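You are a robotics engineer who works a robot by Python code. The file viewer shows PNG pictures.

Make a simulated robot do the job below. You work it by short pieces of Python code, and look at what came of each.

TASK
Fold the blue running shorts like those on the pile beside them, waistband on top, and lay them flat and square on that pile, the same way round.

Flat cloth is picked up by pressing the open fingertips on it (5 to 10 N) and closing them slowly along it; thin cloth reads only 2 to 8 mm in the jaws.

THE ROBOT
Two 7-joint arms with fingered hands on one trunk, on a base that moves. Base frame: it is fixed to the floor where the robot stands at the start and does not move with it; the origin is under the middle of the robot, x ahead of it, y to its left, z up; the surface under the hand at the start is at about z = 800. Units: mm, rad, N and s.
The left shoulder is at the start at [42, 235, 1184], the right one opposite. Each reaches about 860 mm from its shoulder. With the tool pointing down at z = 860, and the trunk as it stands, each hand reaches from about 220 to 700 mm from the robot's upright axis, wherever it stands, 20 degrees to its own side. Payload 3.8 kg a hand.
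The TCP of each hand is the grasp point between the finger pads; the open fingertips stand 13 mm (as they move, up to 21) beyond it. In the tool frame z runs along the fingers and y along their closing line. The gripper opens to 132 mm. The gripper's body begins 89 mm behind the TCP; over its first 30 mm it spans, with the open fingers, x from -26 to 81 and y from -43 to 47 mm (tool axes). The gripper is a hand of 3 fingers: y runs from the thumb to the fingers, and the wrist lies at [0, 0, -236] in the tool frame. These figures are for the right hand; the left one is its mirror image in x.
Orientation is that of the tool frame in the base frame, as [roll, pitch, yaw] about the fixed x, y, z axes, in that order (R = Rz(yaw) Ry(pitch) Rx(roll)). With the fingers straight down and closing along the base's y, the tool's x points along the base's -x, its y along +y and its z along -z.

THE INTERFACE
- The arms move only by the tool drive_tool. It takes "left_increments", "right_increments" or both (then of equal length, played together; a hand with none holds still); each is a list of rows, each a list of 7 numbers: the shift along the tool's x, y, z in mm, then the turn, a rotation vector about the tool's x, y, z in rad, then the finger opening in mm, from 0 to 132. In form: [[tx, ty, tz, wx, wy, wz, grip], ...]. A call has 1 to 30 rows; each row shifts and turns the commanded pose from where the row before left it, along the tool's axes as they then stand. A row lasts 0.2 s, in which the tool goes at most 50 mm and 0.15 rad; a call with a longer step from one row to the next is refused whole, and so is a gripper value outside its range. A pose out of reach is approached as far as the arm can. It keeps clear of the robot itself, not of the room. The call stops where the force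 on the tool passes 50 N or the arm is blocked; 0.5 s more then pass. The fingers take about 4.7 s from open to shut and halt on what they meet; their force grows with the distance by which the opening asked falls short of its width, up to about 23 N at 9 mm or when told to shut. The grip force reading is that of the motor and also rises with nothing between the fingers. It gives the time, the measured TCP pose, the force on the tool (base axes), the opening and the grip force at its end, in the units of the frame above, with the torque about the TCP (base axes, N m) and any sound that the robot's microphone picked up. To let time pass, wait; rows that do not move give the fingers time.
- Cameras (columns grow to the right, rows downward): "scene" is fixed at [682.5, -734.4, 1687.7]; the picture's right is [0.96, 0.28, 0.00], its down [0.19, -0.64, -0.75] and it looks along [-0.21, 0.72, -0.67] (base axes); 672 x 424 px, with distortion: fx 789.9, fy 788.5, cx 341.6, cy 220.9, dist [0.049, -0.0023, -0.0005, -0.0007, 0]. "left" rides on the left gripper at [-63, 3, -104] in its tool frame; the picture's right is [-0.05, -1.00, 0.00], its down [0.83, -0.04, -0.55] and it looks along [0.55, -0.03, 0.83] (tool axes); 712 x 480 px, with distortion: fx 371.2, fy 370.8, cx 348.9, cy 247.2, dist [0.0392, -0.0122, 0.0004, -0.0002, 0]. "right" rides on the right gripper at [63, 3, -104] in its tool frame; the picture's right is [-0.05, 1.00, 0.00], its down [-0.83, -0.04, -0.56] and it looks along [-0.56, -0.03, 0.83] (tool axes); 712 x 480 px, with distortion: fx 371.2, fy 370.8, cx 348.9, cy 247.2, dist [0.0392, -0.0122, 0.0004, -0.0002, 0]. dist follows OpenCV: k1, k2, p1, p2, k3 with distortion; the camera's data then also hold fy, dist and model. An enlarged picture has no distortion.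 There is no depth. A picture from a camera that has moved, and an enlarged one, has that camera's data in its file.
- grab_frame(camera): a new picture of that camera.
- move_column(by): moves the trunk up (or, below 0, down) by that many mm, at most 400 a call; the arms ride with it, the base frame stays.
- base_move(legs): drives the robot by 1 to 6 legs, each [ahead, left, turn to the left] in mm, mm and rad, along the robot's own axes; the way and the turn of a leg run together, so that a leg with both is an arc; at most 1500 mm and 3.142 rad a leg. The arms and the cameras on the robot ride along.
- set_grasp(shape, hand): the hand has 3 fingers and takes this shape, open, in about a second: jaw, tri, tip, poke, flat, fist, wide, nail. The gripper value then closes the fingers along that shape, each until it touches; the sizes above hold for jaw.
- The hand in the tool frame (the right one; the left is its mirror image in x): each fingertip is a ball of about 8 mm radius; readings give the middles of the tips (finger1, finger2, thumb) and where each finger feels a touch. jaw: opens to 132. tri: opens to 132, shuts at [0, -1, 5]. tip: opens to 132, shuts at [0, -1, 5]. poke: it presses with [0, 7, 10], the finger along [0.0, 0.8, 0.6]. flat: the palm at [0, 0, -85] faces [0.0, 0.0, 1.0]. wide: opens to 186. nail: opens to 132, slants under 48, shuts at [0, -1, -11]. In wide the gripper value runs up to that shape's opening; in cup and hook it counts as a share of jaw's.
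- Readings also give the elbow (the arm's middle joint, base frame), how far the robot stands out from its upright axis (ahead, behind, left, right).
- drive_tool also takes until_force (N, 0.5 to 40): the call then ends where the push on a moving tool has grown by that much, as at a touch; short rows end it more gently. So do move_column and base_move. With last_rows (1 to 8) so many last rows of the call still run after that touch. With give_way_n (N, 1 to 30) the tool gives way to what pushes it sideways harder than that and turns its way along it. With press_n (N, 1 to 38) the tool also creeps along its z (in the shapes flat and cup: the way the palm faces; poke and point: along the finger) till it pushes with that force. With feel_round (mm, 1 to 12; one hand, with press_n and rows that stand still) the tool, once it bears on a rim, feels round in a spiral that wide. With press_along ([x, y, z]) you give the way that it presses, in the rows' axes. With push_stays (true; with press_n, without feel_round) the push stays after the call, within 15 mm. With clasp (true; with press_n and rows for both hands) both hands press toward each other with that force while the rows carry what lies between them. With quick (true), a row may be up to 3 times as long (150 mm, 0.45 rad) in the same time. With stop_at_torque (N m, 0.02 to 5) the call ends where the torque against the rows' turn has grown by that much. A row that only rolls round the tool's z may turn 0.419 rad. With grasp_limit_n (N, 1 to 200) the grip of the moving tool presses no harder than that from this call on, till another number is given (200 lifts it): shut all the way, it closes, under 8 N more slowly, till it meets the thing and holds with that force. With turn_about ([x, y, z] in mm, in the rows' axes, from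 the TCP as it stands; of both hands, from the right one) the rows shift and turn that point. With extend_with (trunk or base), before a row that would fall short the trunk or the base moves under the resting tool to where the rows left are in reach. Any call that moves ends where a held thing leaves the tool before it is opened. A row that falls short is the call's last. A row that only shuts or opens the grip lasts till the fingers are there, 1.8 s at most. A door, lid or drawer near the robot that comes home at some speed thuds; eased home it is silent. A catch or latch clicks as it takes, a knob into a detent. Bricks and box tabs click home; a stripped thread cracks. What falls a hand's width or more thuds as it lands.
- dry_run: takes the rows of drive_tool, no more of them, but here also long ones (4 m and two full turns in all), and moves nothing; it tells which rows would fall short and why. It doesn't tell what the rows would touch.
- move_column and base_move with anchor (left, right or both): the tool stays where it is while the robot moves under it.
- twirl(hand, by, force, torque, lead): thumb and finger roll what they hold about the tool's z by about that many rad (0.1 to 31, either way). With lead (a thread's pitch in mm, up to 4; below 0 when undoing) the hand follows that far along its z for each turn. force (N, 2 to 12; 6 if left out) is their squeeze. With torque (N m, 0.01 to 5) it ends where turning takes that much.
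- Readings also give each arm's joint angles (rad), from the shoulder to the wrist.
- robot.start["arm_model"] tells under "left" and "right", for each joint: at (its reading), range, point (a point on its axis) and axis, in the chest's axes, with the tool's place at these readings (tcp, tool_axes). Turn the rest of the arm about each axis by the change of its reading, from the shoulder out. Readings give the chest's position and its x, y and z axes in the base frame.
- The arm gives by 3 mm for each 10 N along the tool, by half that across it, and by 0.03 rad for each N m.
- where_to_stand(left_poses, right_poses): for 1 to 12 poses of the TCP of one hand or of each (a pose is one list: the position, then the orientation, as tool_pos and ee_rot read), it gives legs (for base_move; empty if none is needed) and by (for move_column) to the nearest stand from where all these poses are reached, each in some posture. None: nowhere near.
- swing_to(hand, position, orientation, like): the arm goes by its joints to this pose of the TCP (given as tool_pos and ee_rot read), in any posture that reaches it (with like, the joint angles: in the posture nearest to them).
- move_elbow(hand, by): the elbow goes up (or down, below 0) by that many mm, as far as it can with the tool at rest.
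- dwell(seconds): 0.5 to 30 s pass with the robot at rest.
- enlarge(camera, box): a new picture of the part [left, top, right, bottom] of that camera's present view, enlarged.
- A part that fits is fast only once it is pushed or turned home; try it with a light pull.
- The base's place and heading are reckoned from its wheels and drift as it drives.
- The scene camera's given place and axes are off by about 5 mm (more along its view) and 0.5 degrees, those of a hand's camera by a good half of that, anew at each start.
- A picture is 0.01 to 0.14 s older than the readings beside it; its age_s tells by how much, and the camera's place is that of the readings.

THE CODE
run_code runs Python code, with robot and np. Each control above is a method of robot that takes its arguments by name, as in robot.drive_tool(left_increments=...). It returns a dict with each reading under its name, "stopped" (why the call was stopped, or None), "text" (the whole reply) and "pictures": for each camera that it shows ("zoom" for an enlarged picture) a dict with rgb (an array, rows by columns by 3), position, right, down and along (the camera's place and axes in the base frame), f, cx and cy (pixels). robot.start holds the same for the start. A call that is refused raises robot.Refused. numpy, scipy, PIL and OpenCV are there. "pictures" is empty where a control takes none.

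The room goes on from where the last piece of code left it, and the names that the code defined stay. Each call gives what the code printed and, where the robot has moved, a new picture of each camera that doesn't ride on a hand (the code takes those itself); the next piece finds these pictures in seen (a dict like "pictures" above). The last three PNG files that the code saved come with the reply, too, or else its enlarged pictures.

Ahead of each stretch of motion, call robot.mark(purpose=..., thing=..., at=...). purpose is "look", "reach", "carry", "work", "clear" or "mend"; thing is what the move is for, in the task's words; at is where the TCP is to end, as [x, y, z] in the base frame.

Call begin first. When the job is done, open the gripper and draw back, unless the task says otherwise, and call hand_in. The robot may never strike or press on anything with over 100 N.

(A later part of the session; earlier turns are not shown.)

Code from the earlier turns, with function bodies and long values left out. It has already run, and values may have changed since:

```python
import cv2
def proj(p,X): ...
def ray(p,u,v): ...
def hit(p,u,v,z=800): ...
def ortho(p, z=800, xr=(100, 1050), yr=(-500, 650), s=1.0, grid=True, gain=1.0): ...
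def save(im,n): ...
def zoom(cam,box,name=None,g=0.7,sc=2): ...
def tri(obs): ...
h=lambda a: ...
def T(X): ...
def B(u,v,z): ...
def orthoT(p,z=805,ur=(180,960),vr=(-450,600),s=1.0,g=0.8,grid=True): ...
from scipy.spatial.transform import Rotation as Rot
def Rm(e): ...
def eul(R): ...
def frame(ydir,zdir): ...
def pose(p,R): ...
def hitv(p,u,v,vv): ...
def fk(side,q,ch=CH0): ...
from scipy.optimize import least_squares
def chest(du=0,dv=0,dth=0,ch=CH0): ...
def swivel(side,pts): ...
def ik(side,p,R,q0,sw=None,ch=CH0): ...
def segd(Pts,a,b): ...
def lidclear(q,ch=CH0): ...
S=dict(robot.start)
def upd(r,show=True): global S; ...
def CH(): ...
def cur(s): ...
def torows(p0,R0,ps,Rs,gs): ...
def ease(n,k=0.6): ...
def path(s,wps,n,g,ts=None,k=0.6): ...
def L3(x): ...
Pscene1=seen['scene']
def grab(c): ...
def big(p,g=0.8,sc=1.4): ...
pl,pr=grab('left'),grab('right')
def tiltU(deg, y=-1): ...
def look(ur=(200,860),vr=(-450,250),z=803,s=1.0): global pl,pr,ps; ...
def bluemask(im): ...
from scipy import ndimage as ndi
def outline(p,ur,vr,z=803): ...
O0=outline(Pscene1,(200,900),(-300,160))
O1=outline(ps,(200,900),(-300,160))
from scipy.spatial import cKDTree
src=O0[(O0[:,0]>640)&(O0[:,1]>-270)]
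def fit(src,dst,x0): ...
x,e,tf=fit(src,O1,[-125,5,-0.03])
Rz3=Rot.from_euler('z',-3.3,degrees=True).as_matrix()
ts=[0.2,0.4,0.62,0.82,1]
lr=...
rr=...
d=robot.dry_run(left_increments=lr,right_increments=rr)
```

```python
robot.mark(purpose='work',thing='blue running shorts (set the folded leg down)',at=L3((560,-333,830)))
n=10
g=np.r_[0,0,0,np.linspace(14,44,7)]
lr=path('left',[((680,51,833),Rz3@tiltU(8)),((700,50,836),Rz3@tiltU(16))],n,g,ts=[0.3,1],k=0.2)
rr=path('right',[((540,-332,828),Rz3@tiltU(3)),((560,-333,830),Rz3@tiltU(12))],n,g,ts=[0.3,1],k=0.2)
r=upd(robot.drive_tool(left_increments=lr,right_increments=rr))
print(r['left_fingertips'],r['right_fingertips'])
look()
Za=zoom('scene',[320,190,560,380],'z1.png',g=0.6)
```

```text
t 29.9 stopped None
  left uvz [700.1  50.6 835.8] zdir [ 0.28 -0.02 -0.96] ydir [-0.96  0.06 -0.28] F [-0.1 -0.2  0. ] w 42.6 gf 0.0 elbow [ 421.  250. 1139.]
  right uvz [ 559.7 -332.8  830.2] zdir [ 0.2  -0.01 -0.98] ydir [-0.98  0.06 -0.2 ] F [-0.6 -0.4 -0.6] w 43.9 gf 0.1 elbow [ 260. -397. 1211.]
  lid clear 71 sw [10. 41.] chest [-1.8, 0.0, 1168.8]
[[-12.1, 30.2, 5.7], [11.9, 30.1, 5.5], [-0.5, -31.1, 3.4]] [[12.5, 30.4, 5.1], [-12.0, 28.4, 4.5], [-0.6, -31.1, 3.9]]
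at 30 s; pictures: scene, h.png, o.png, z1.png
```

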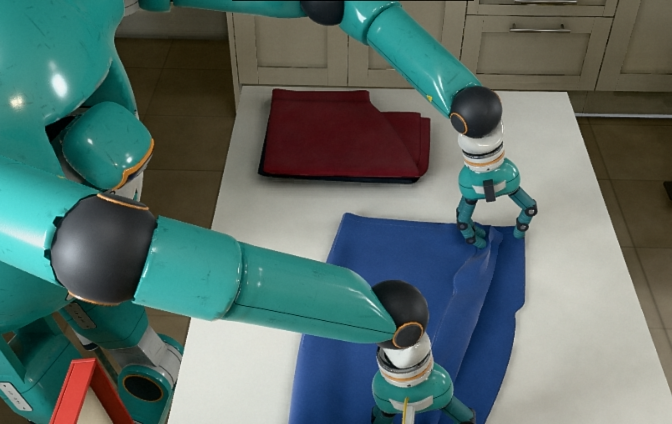

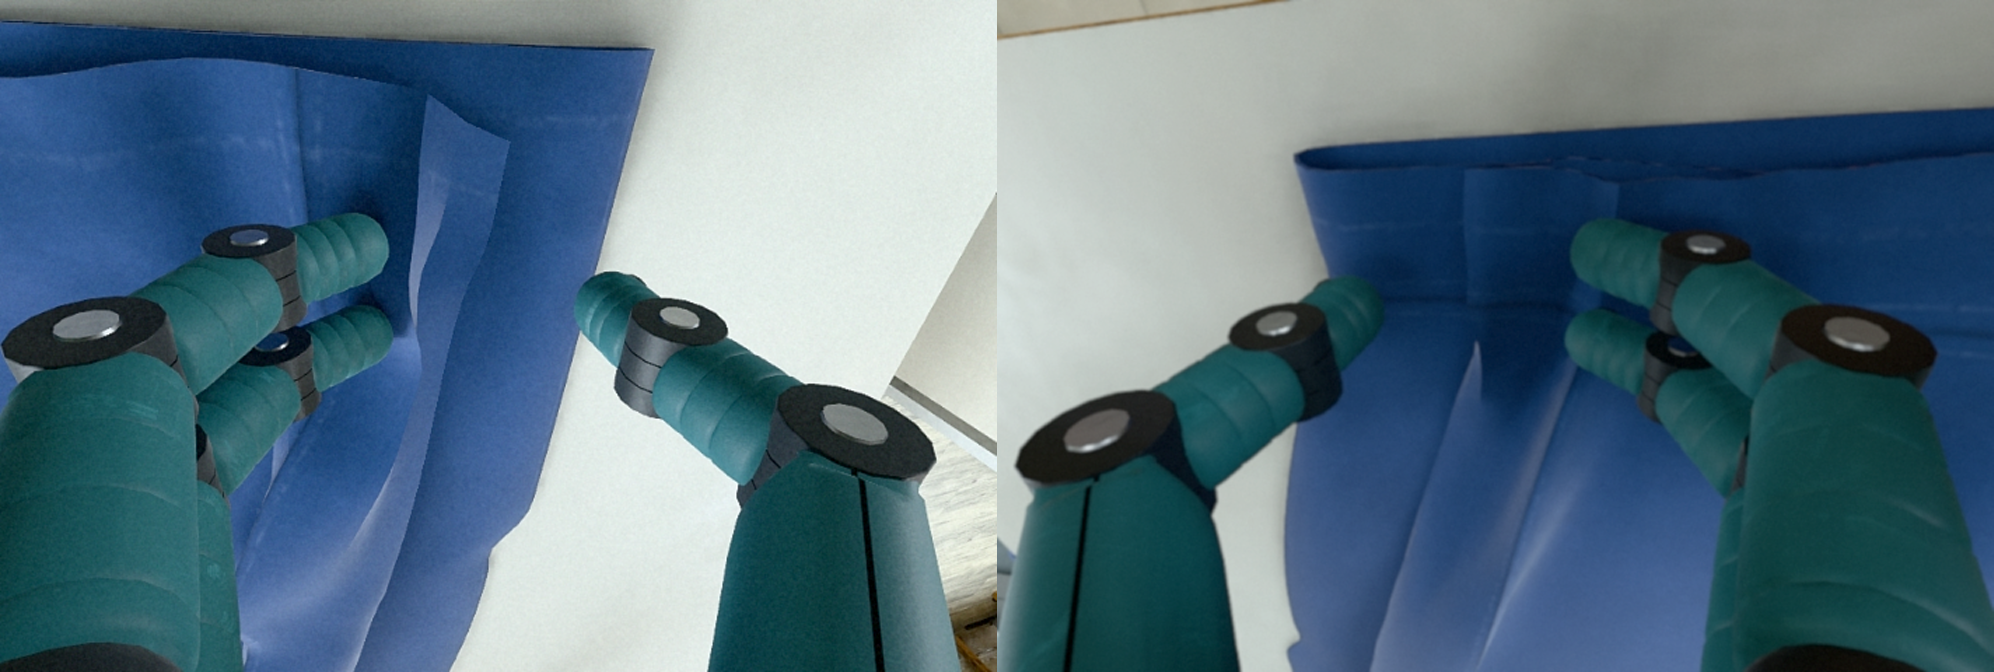

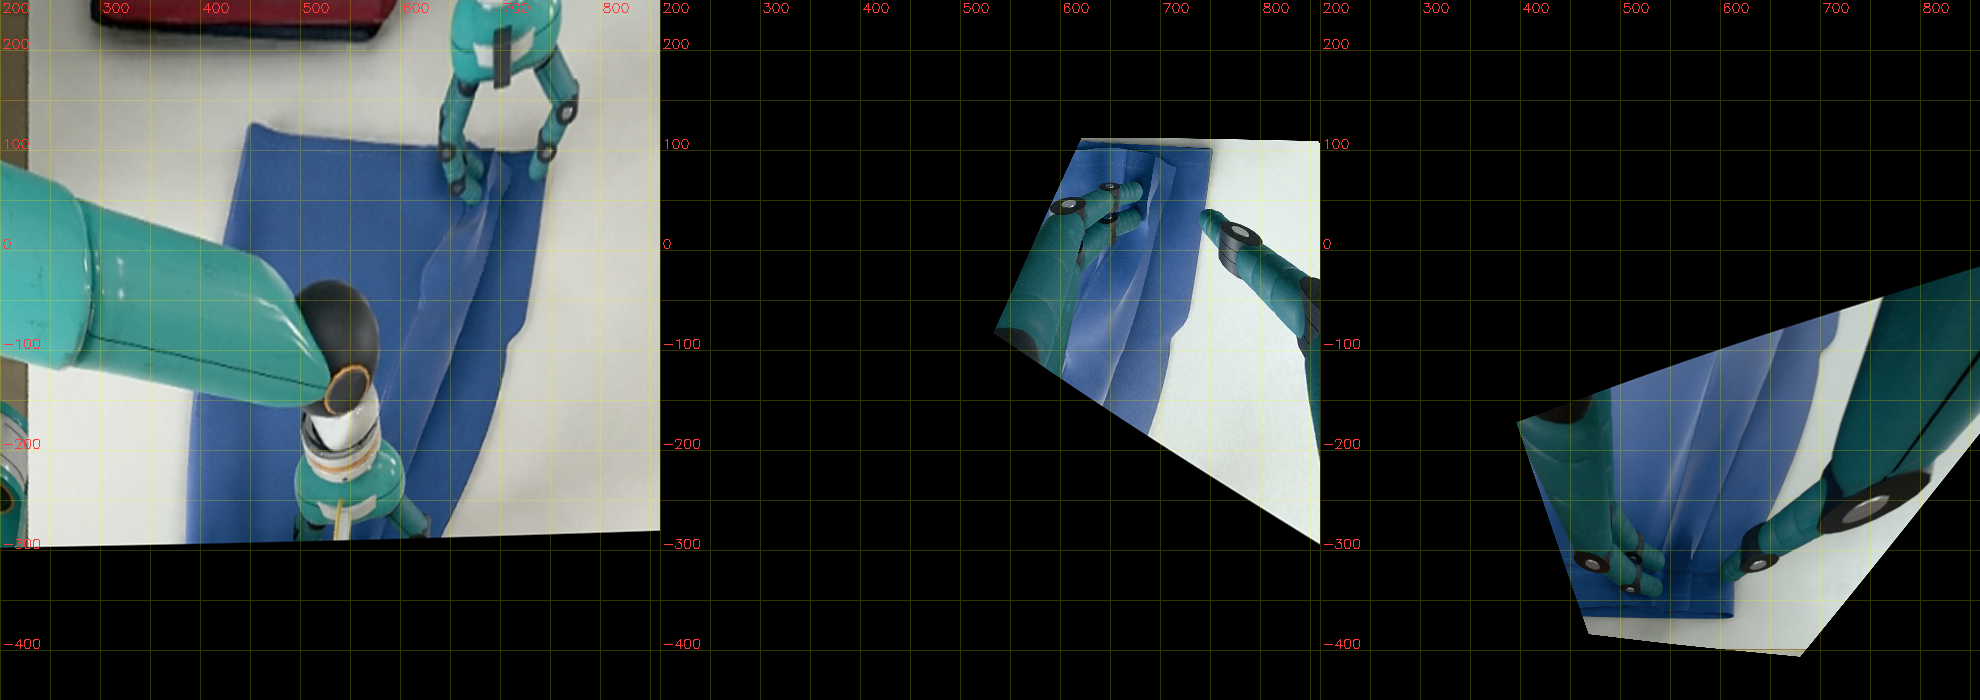

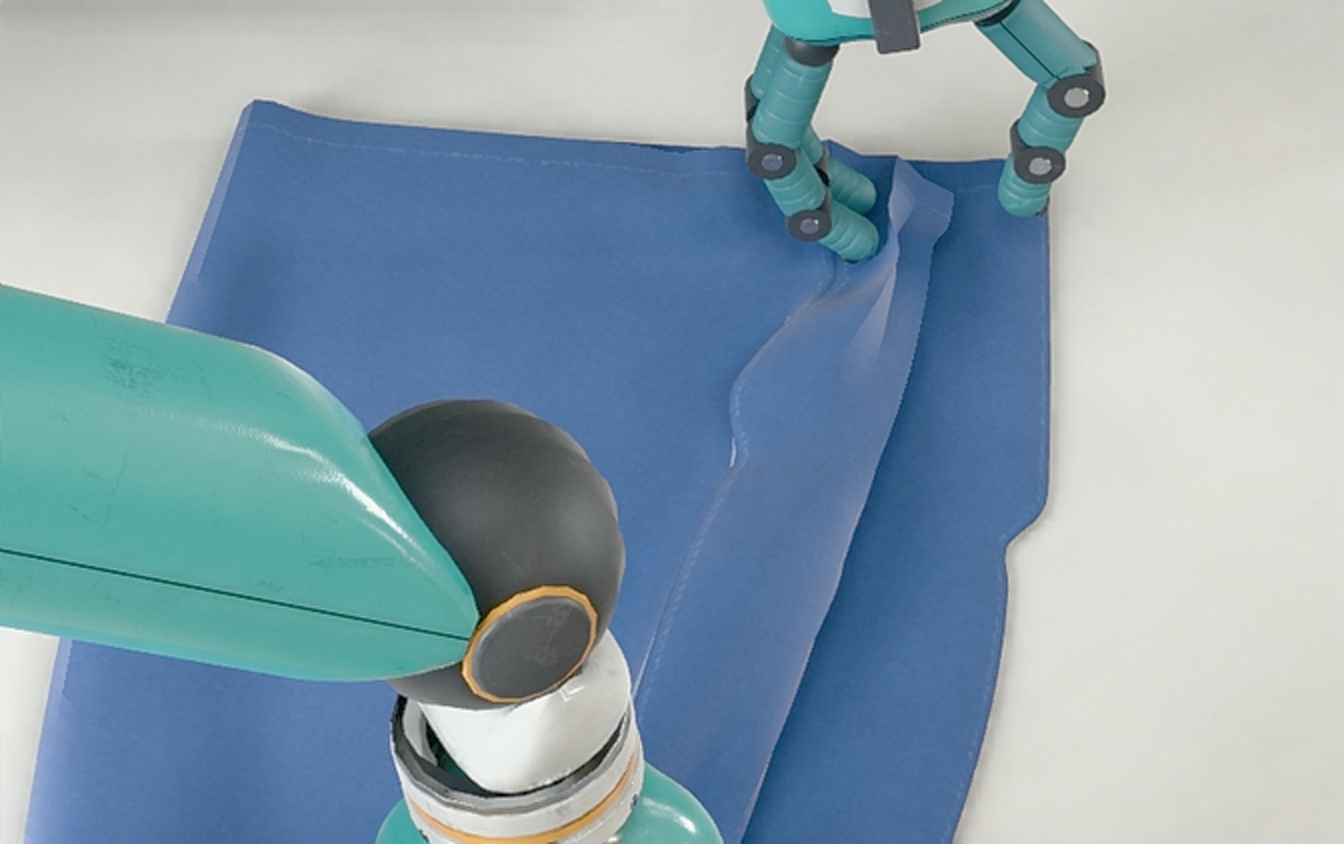

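```python
def tcp_for_tips(tip_uvz,R,ty=30,tz=5):
    # TCP such that the middle of the two finger tips (centres) is at tip_uvz
    return T(B(*tip_uvz)-R@np.array([0,ty,tz]))
def tips(s):
    p,R=cur(s); return T(np.array([p+R@np.array(t) for t in S[s+'_fingertips']])).round(1)
print(tips('left'),tips('right'))
robot.mark(purpose='work',thing='blue running shorts (smooth the side seam outward)',at=L3((598,-335,828)))
RL1,RL2=Rz3@tiltU(17),Rz3@tiltU(22); RR1,RR2=Rz3@tiltU(13),Rz3@tiltU(17)
lr=path('left',[(tcp_for_tips((674,52,818),RL1),RL1),(tcp_for_tips((708,50,818),RL2),RL2)],9,44,ts=[0.25,1],k=0.2)
rr=path('right',[(tcp_for_tips((533,-332,815),RR1),RR1),(tcp_for_tips((565,-334,815),RR2),RR2)],9,44,ts=[0.25,1],k=0.2)
r=upd(robot.drive_tool(left_increments=lr,right_increments=rr,until_force=5))
print(tips('left'),tips('right'))
look()
Za=zoom('scene',[320,190,560,380],'z1.png',g=0.6)
```

```text
[[673.4  64.3 821.9]
 [672.   40.3 822.3]
 [730.9  49.3 841.1]] [[ 530.3 -343.6  819. ]
 [ 533.6 -319.2  820. ]
 [ 591.  -334.   832.7]]
t 32.3 stopped None
  left uvz [734.1  48.1 834. ] zdir [ 0.37 -0.02 -0.93] ydir [-0.93  0.05 -0.37] F [-0.2 -0.   0.1] w 43.2 gf 0.0 elbow [ 422.  233. 1132.]
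  right uvz [ 592.  -337.   827.8] zdir [ 0.29 -0.02 -0.96] ydir [-0.96  0.05 -0.29] F [-1.4  0.1 -0.7] w 44.5 gf 0.0 elbow [ 267. -386. 1197.]
  lid clear 62 sw [10. 41.] chest [-1.7, -0.1, 1168.8]
[[708.9  61.7 817.5]
 [707.6  37.7 817.6]
 [764.2  47.  842.5]] [[ 563.7 -348.   814.2]
 [ 565.7 -323.1  814.8]
 [ 622.9 -338.2  833.1]]
at 32 s; pictures: scene, h.png, o.png, z1.png
```

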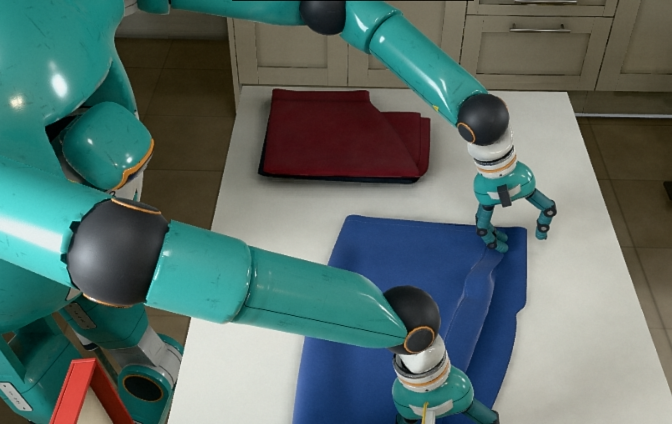

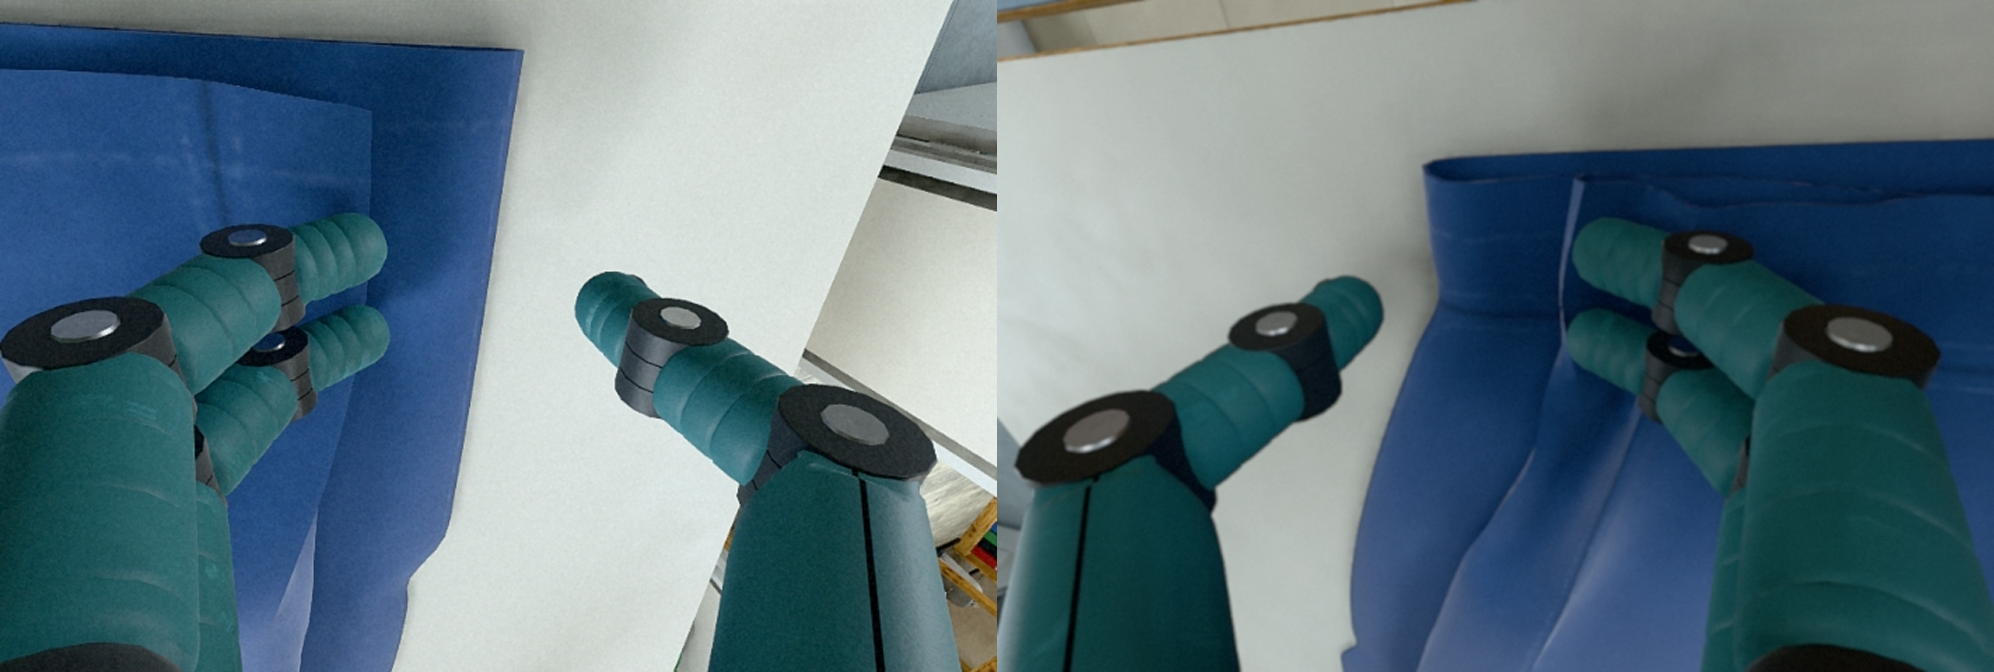

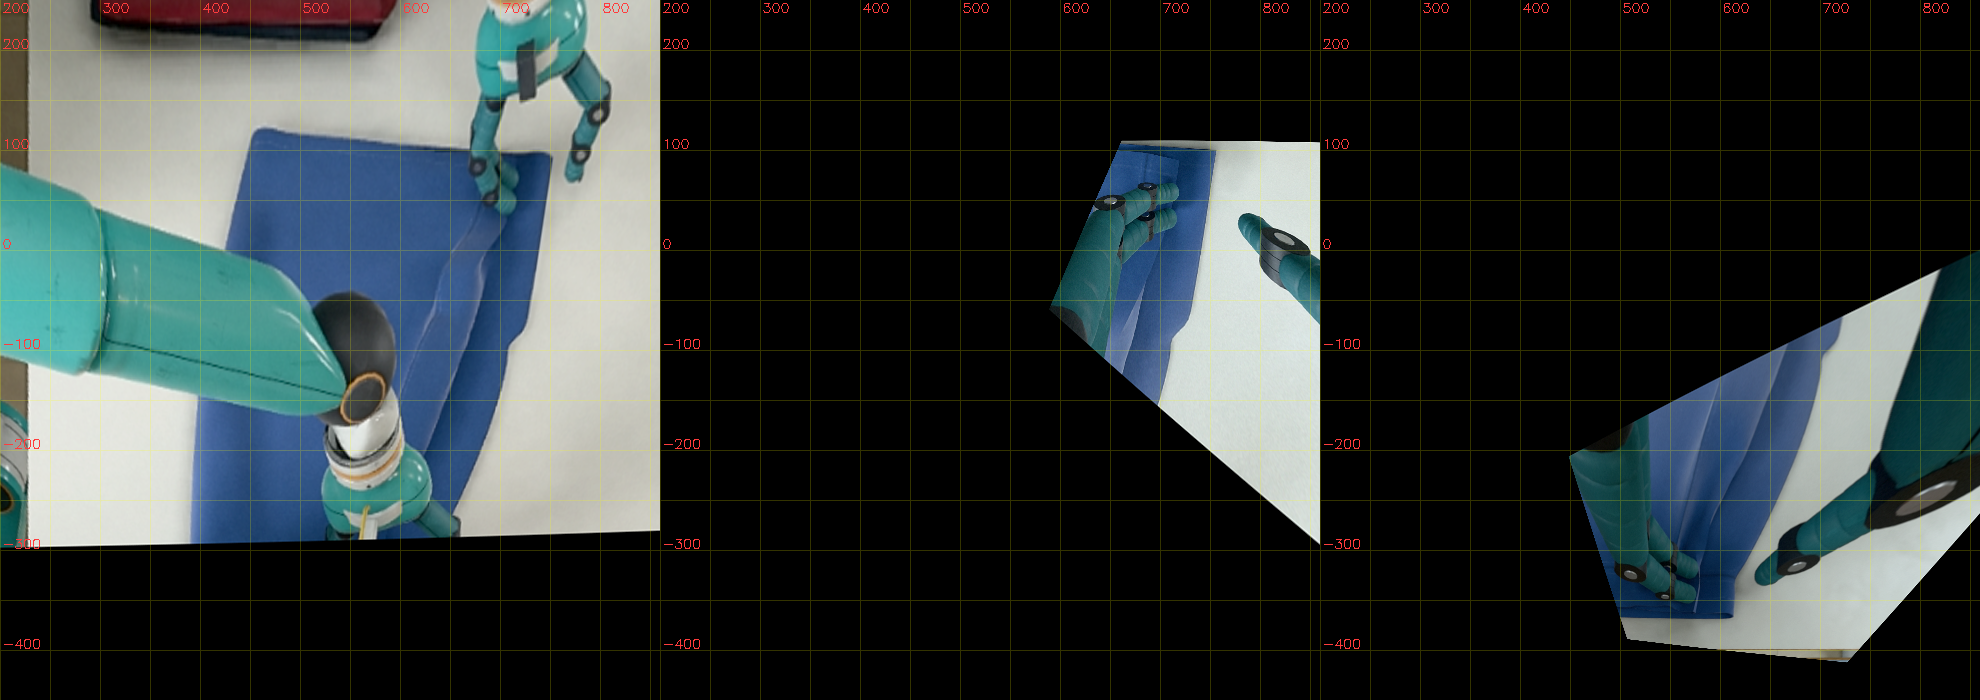

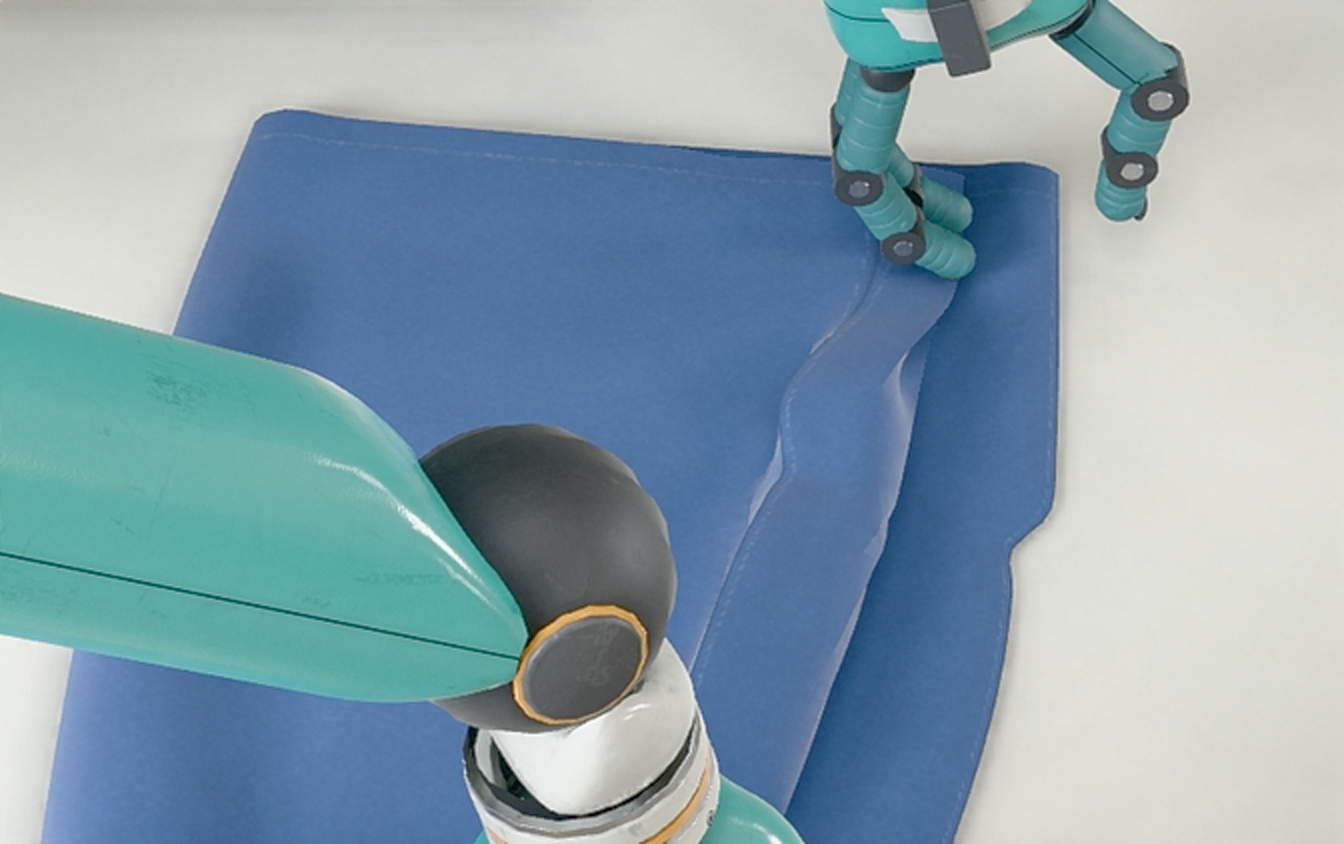

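```python
def Rz(d): return Rot.from_euler('z',d,degrees=True).as_matrix()
robot.mark(purpose='mend',thing='blue running shorts (side seam rolled back on top)',at=L3((585,-240,828)))
RL1=Rz(-14)@tiltU(22); RR1=Rz(-12)@tiltU(20)
lr=path('left',[(tcp_for_tips((702,42,840),RL2),RL2),(tcp_for_tips((635,-15,845),RL1),RL1),(tcp_for_tips((618,-28,822),RL1),RL1)],9,44,ts=[0.25,0.72,1],k=0.4)
rr=path('right',[(tcp_for_tips((561,-326,838),RR2),RR2),(tcp_for_tips((553,-250,843),RR1),RR1),(tcp_for_tips((552,-235,819),RR1),RR1)],9,44,ts=[0.25,0.72,1],k=0.4)
r=upd(robot.drive_tool(left_increments=lr,right_increments=rr))
print(tips('left'),tips('right'))
look()
Za=zoom('scene',[320,190,560,424],'z1.png',g=0.6)
```

```text
t 34.8 stopped None
  left uvz [642.3 -34.3 838.3] zdir [ 0.36 -0.09 -0.93] ydir [-0.9   0.22 -0.37] F [ 0.1 -0.   0.3] w 43.2 gf 0.1 elbow [ 423.  240. 1147.]
  right uvz [ 578.6 -240.1  834.2] zdir [ 0.34 -0.07 -0.94] ydir [-0.92  0.2  -0.34] F [-1.1 -0.2 -0.8] w 44.5 gf 0.0 elbow [ 286. -332. 1236.]
  lid clear 118 sw [11. 50.] chest [-1.5, -0.1, 1168.5]
[[620.1 -16.4 821.7]
 [614.3 -39.7 822. ]
 [671.7 -41.  846.8]] [[ 549.7 -246.6  818.9]
 [ 555.4 -222.4  819.9]
 [ 608.6 -246.   841.2]]
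at 35 s; pictures: scene, h.png, o.png, z1.png
```

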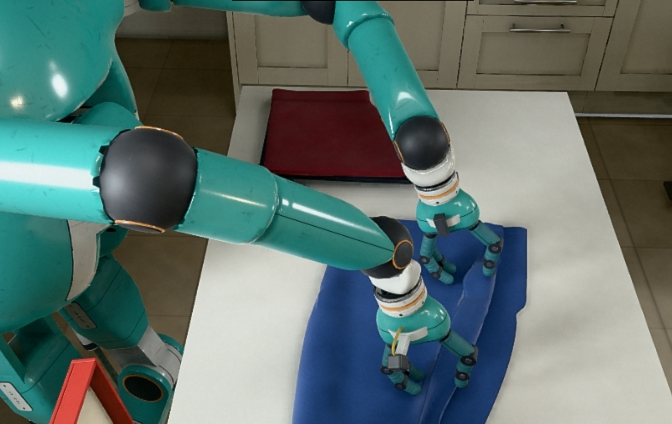

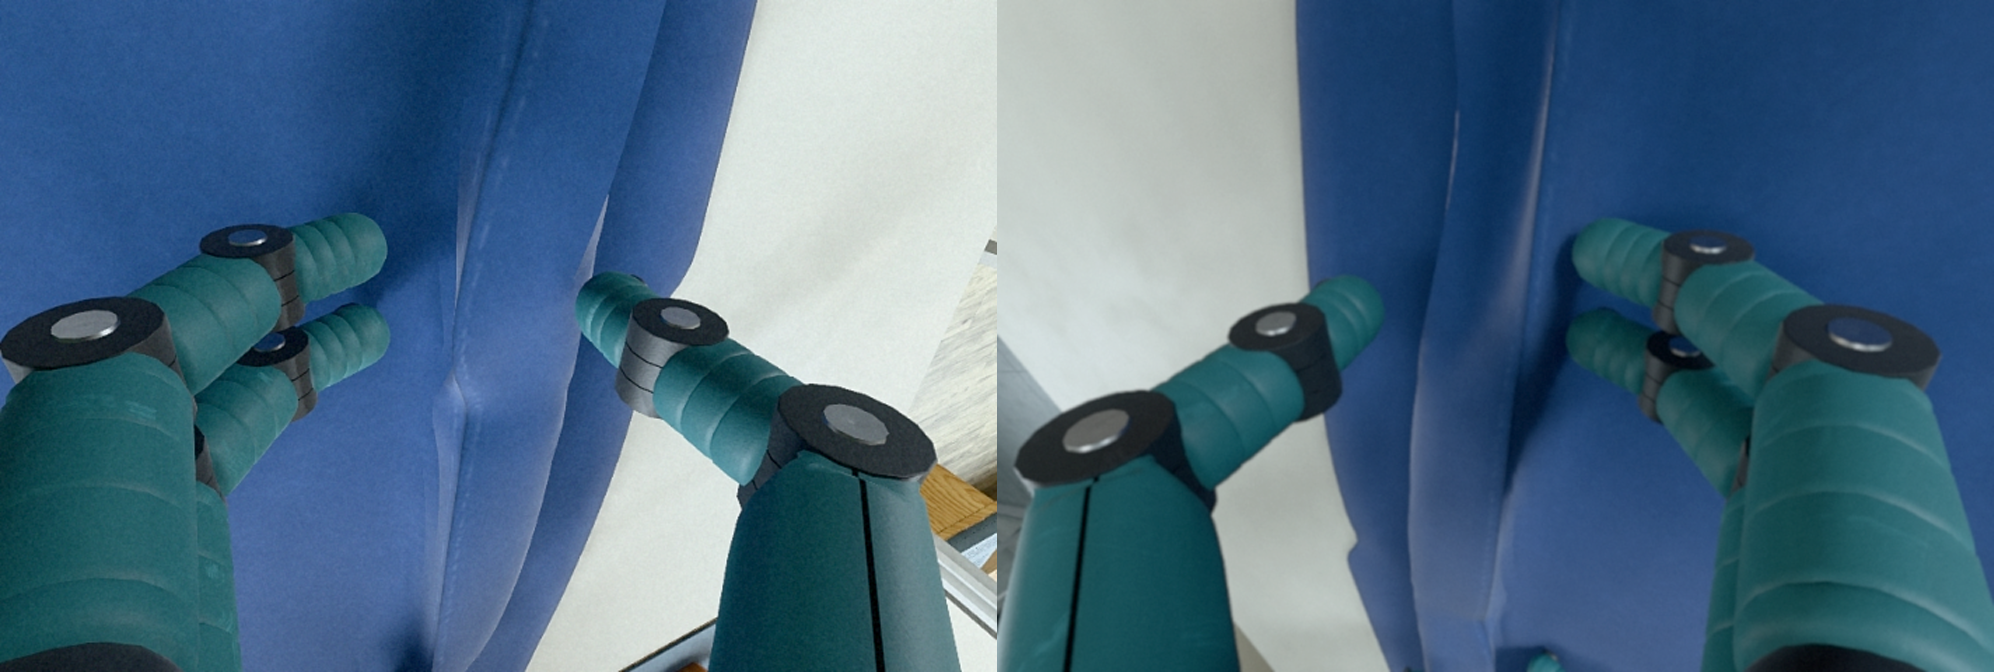

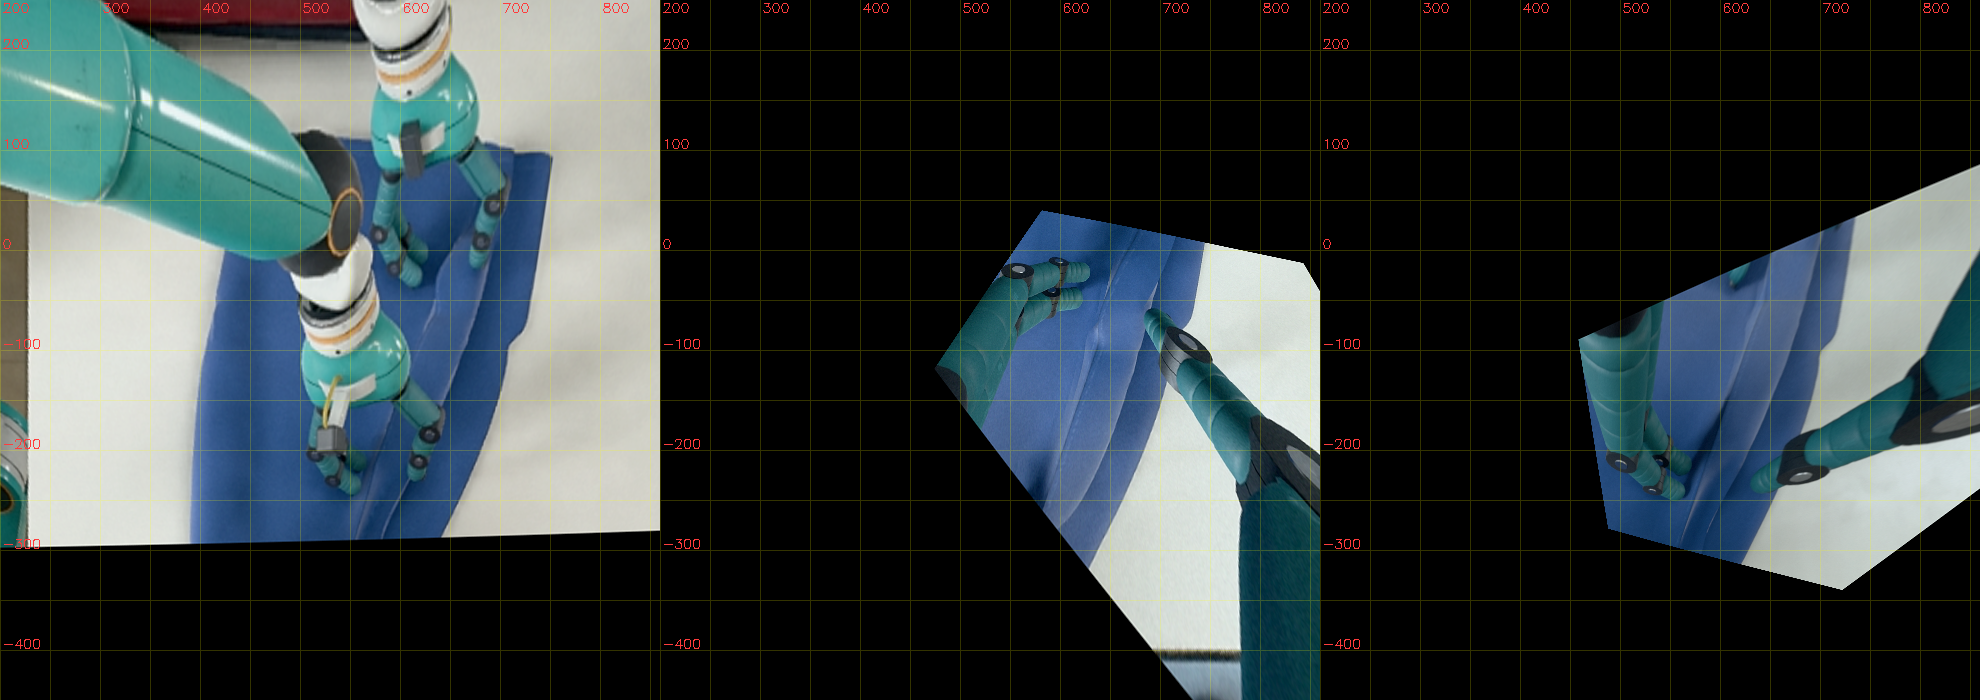

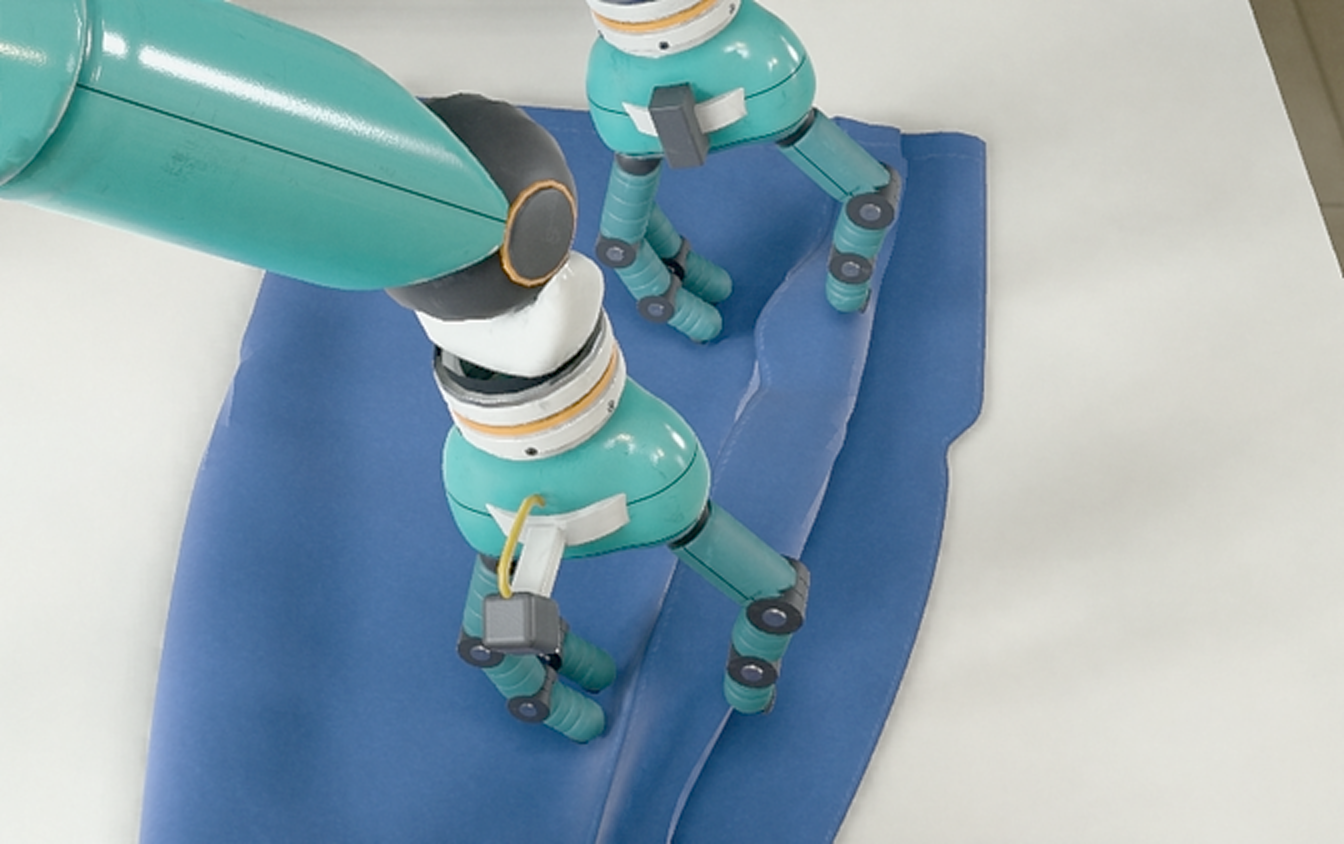

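```python
robot.mark(purpose='mend',thing='blue running shorts (smooth the side seam outward)',at=L3((680,-245,828)))
z=[[0,0,0,0,0,0,44]]*5
r=upd(robot.drive_tool(left_increments=z,right_increments=z,press_n=1))
print(tips('left'),tips('right')); print([ (k,r[k]) for k in r if 'touch' in k or 'mean' in k])
look()
```

```text
t 36.1 stopped None
  left uvz [643.4 -33.9 836.8] zdir [ 0.36 -0.09 -0.93] ydir [-0.9   0.22 -0.37] F [-0.1 -0.2  0. ] w 43.2 gf 0.0 elbow [ 423.  239. 1146.]
  right uvz [ 579.5 -239.8  831.9] zdir [ 0.34 -0.07 -0.94] ydir [-0.92  0.2  -0.34] F [-1.4 -0.5 -0.9] w 44.5 gf 0.1 elbow [ 286. -331. 1234.]
  lid clear 117 sw [11. 50.] chest [-1.5, 0.0, 1168.5]
[[621.1 -15.9 820.2]
 [615.4 -39.2 820.5]
 [672.7 -40.6 845.3]] [[ 550.6 -246.3  816.6]
 [ 556.3 -222.1  817.6]
 [ 609.5 -245.7  838.9]]
[('left_mean force', [0.11, -0.07, 0.1]), ('right_mean force', [-0.92, -0.66, -0.73])]
at 36 s; pictures: scene, h.png, o.png
```

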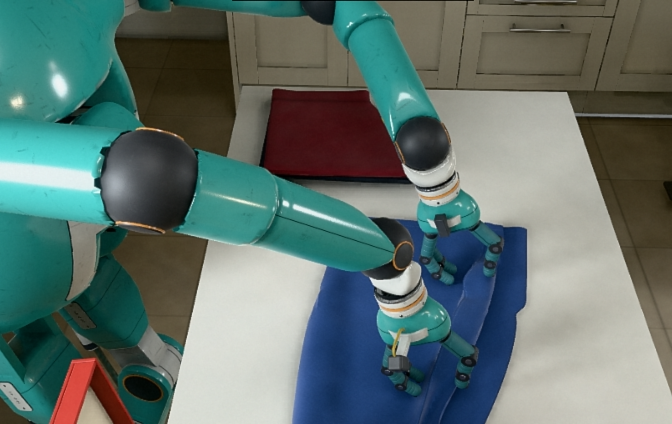

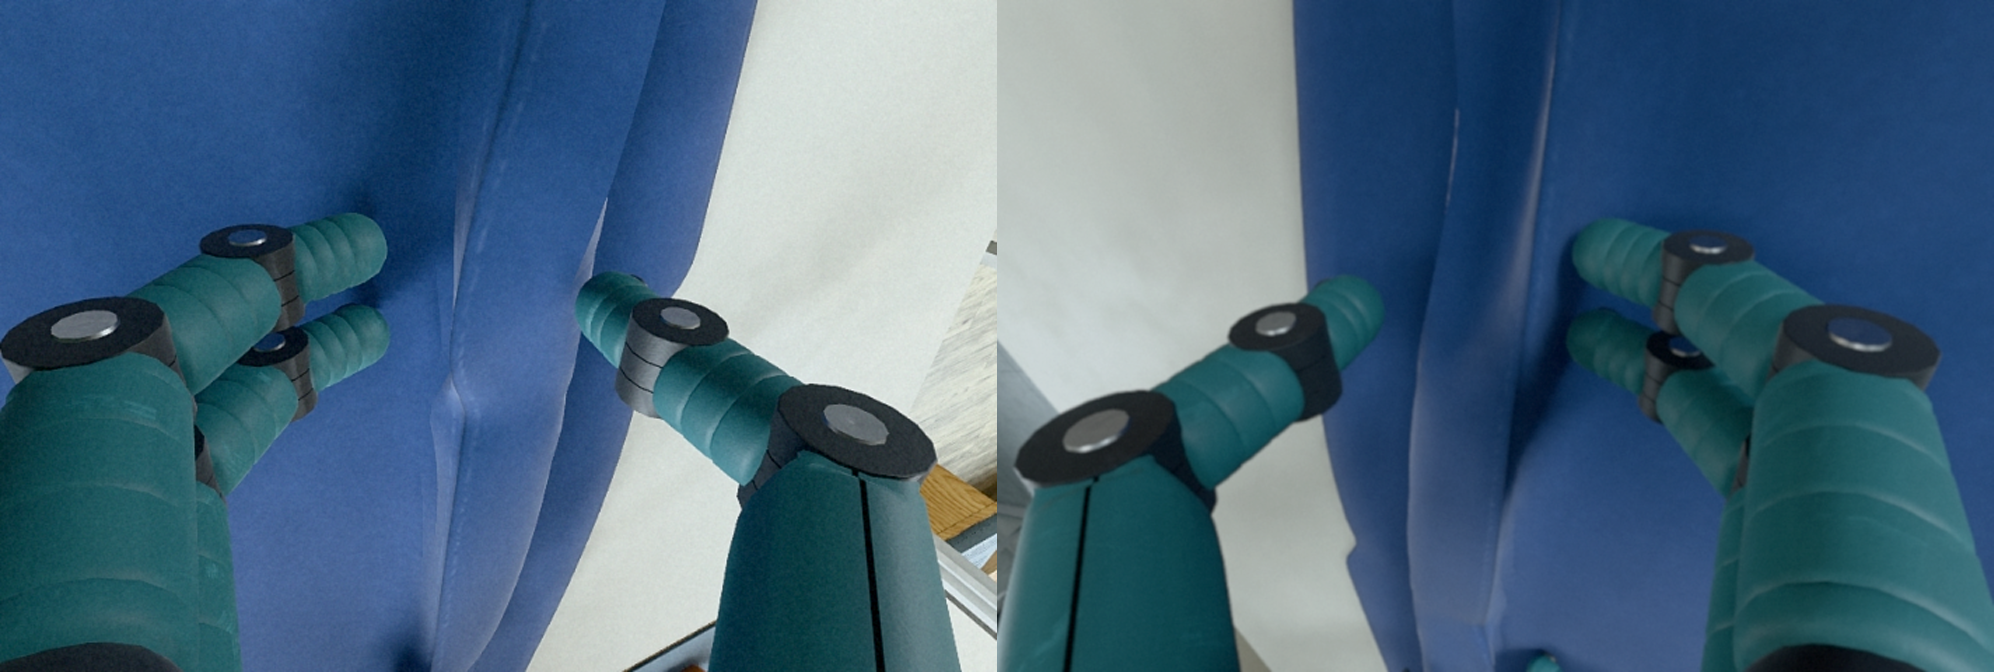

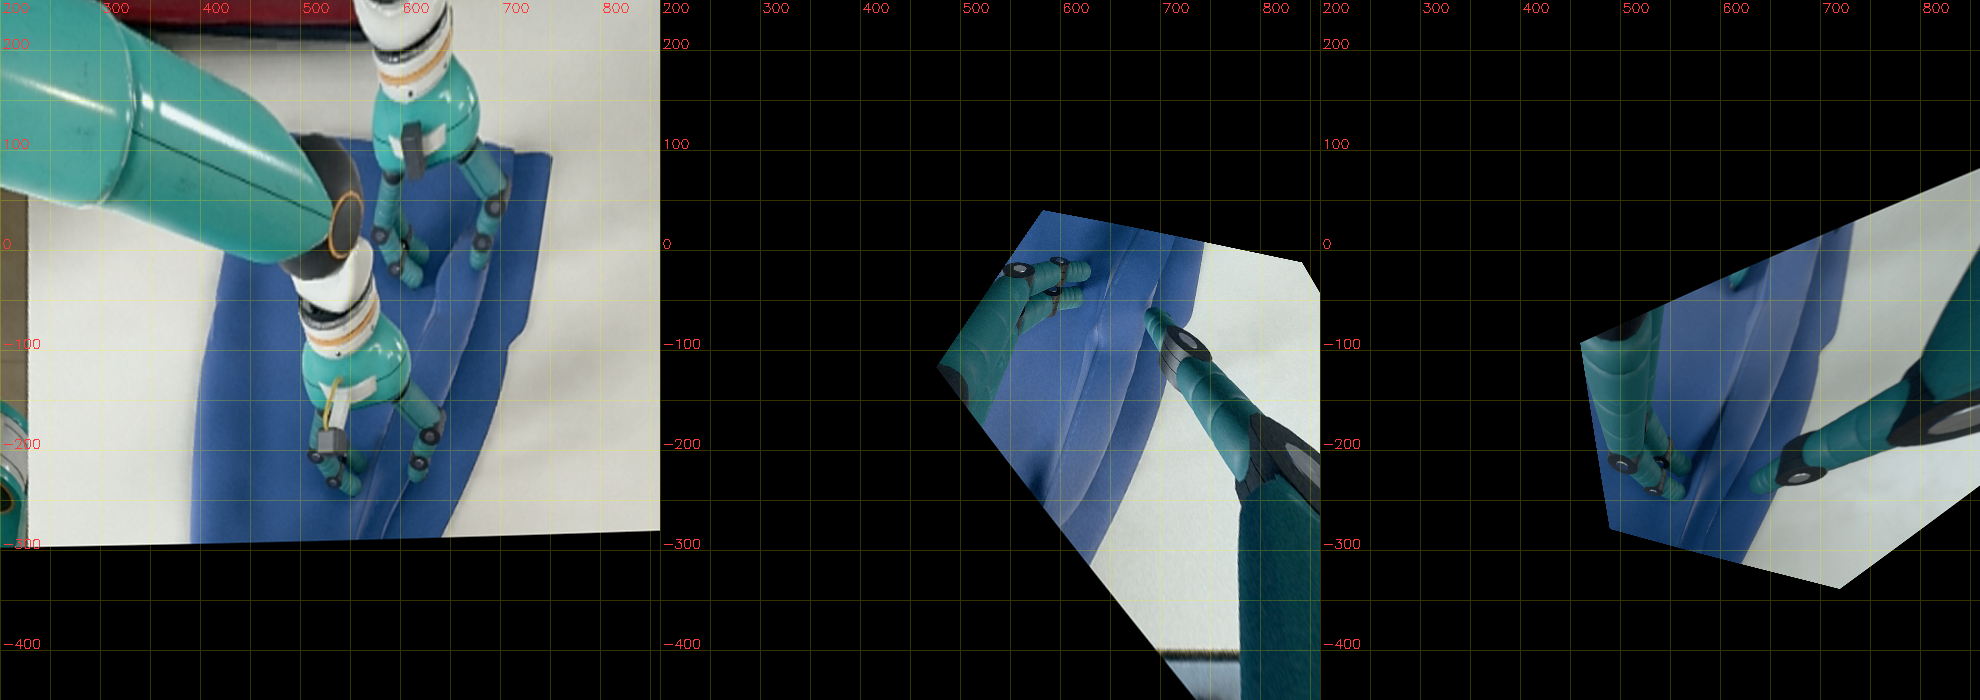

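```python
RL2=Rz(-14)@tiltU(25); RR2=Rz(-12)@tiltU(23)
lr=path('left',[(tcp_for_tips((622,-28,816),RL1),RL1),(tcp_for_tips((668,-31,816),RL2),RL2)],12,44,ts=[0.17,1],k=0.1)
rr=path('right',[(tcp_for_tips((557,-235,812.5),RR1),RR1),(tcp_for_tips((602,-238,812.5),RR2),RR2)],12,44,ts=[0.17,1],k=0.1)
r=upd(robot.drive_tool(left_increments=lr,right_increments=rr,until_force=6))
print(tips('left'),tips('right'))
look()
Za=zoom('scene',[320,190,560,424],'z1.png',g=0.6)
```

```text
t 39.1 stopped None
  left uvz [691.7 -38.3 833.4] zdir [ 0.41 -0.11 -0.91] ydir [-0.88  0.22 -0.42] F [-0.6 -0.   0.8] w 43.4 gf 0.0 elbow [ 422.  215. 1134.]
  right uvz [ 626.4 -243.5  828. ] zdir [ 0.38 -0.08 -0.92] ydir [-0.9   0.19 -0.39] F [-1.7 -0.4 -0.8] w 44.5 gf 0.0 elbow [ 295. -313. 1197.]
  lid clear 105 sw [10. 47.] chest [-1.6, 0.0, 1168.5]
[[670.5 -20.5 815.4]
 [664.5 -43.5 815.8]
 [720.6 -45.1 843.5]] [[ 598.3 -250.3  811.5]
 [ 604.  -226.   812.3]
 [ 656.  -249.3  836.5]]
at 39 s; pictures: scene, h.png, o.png, z1.png
```

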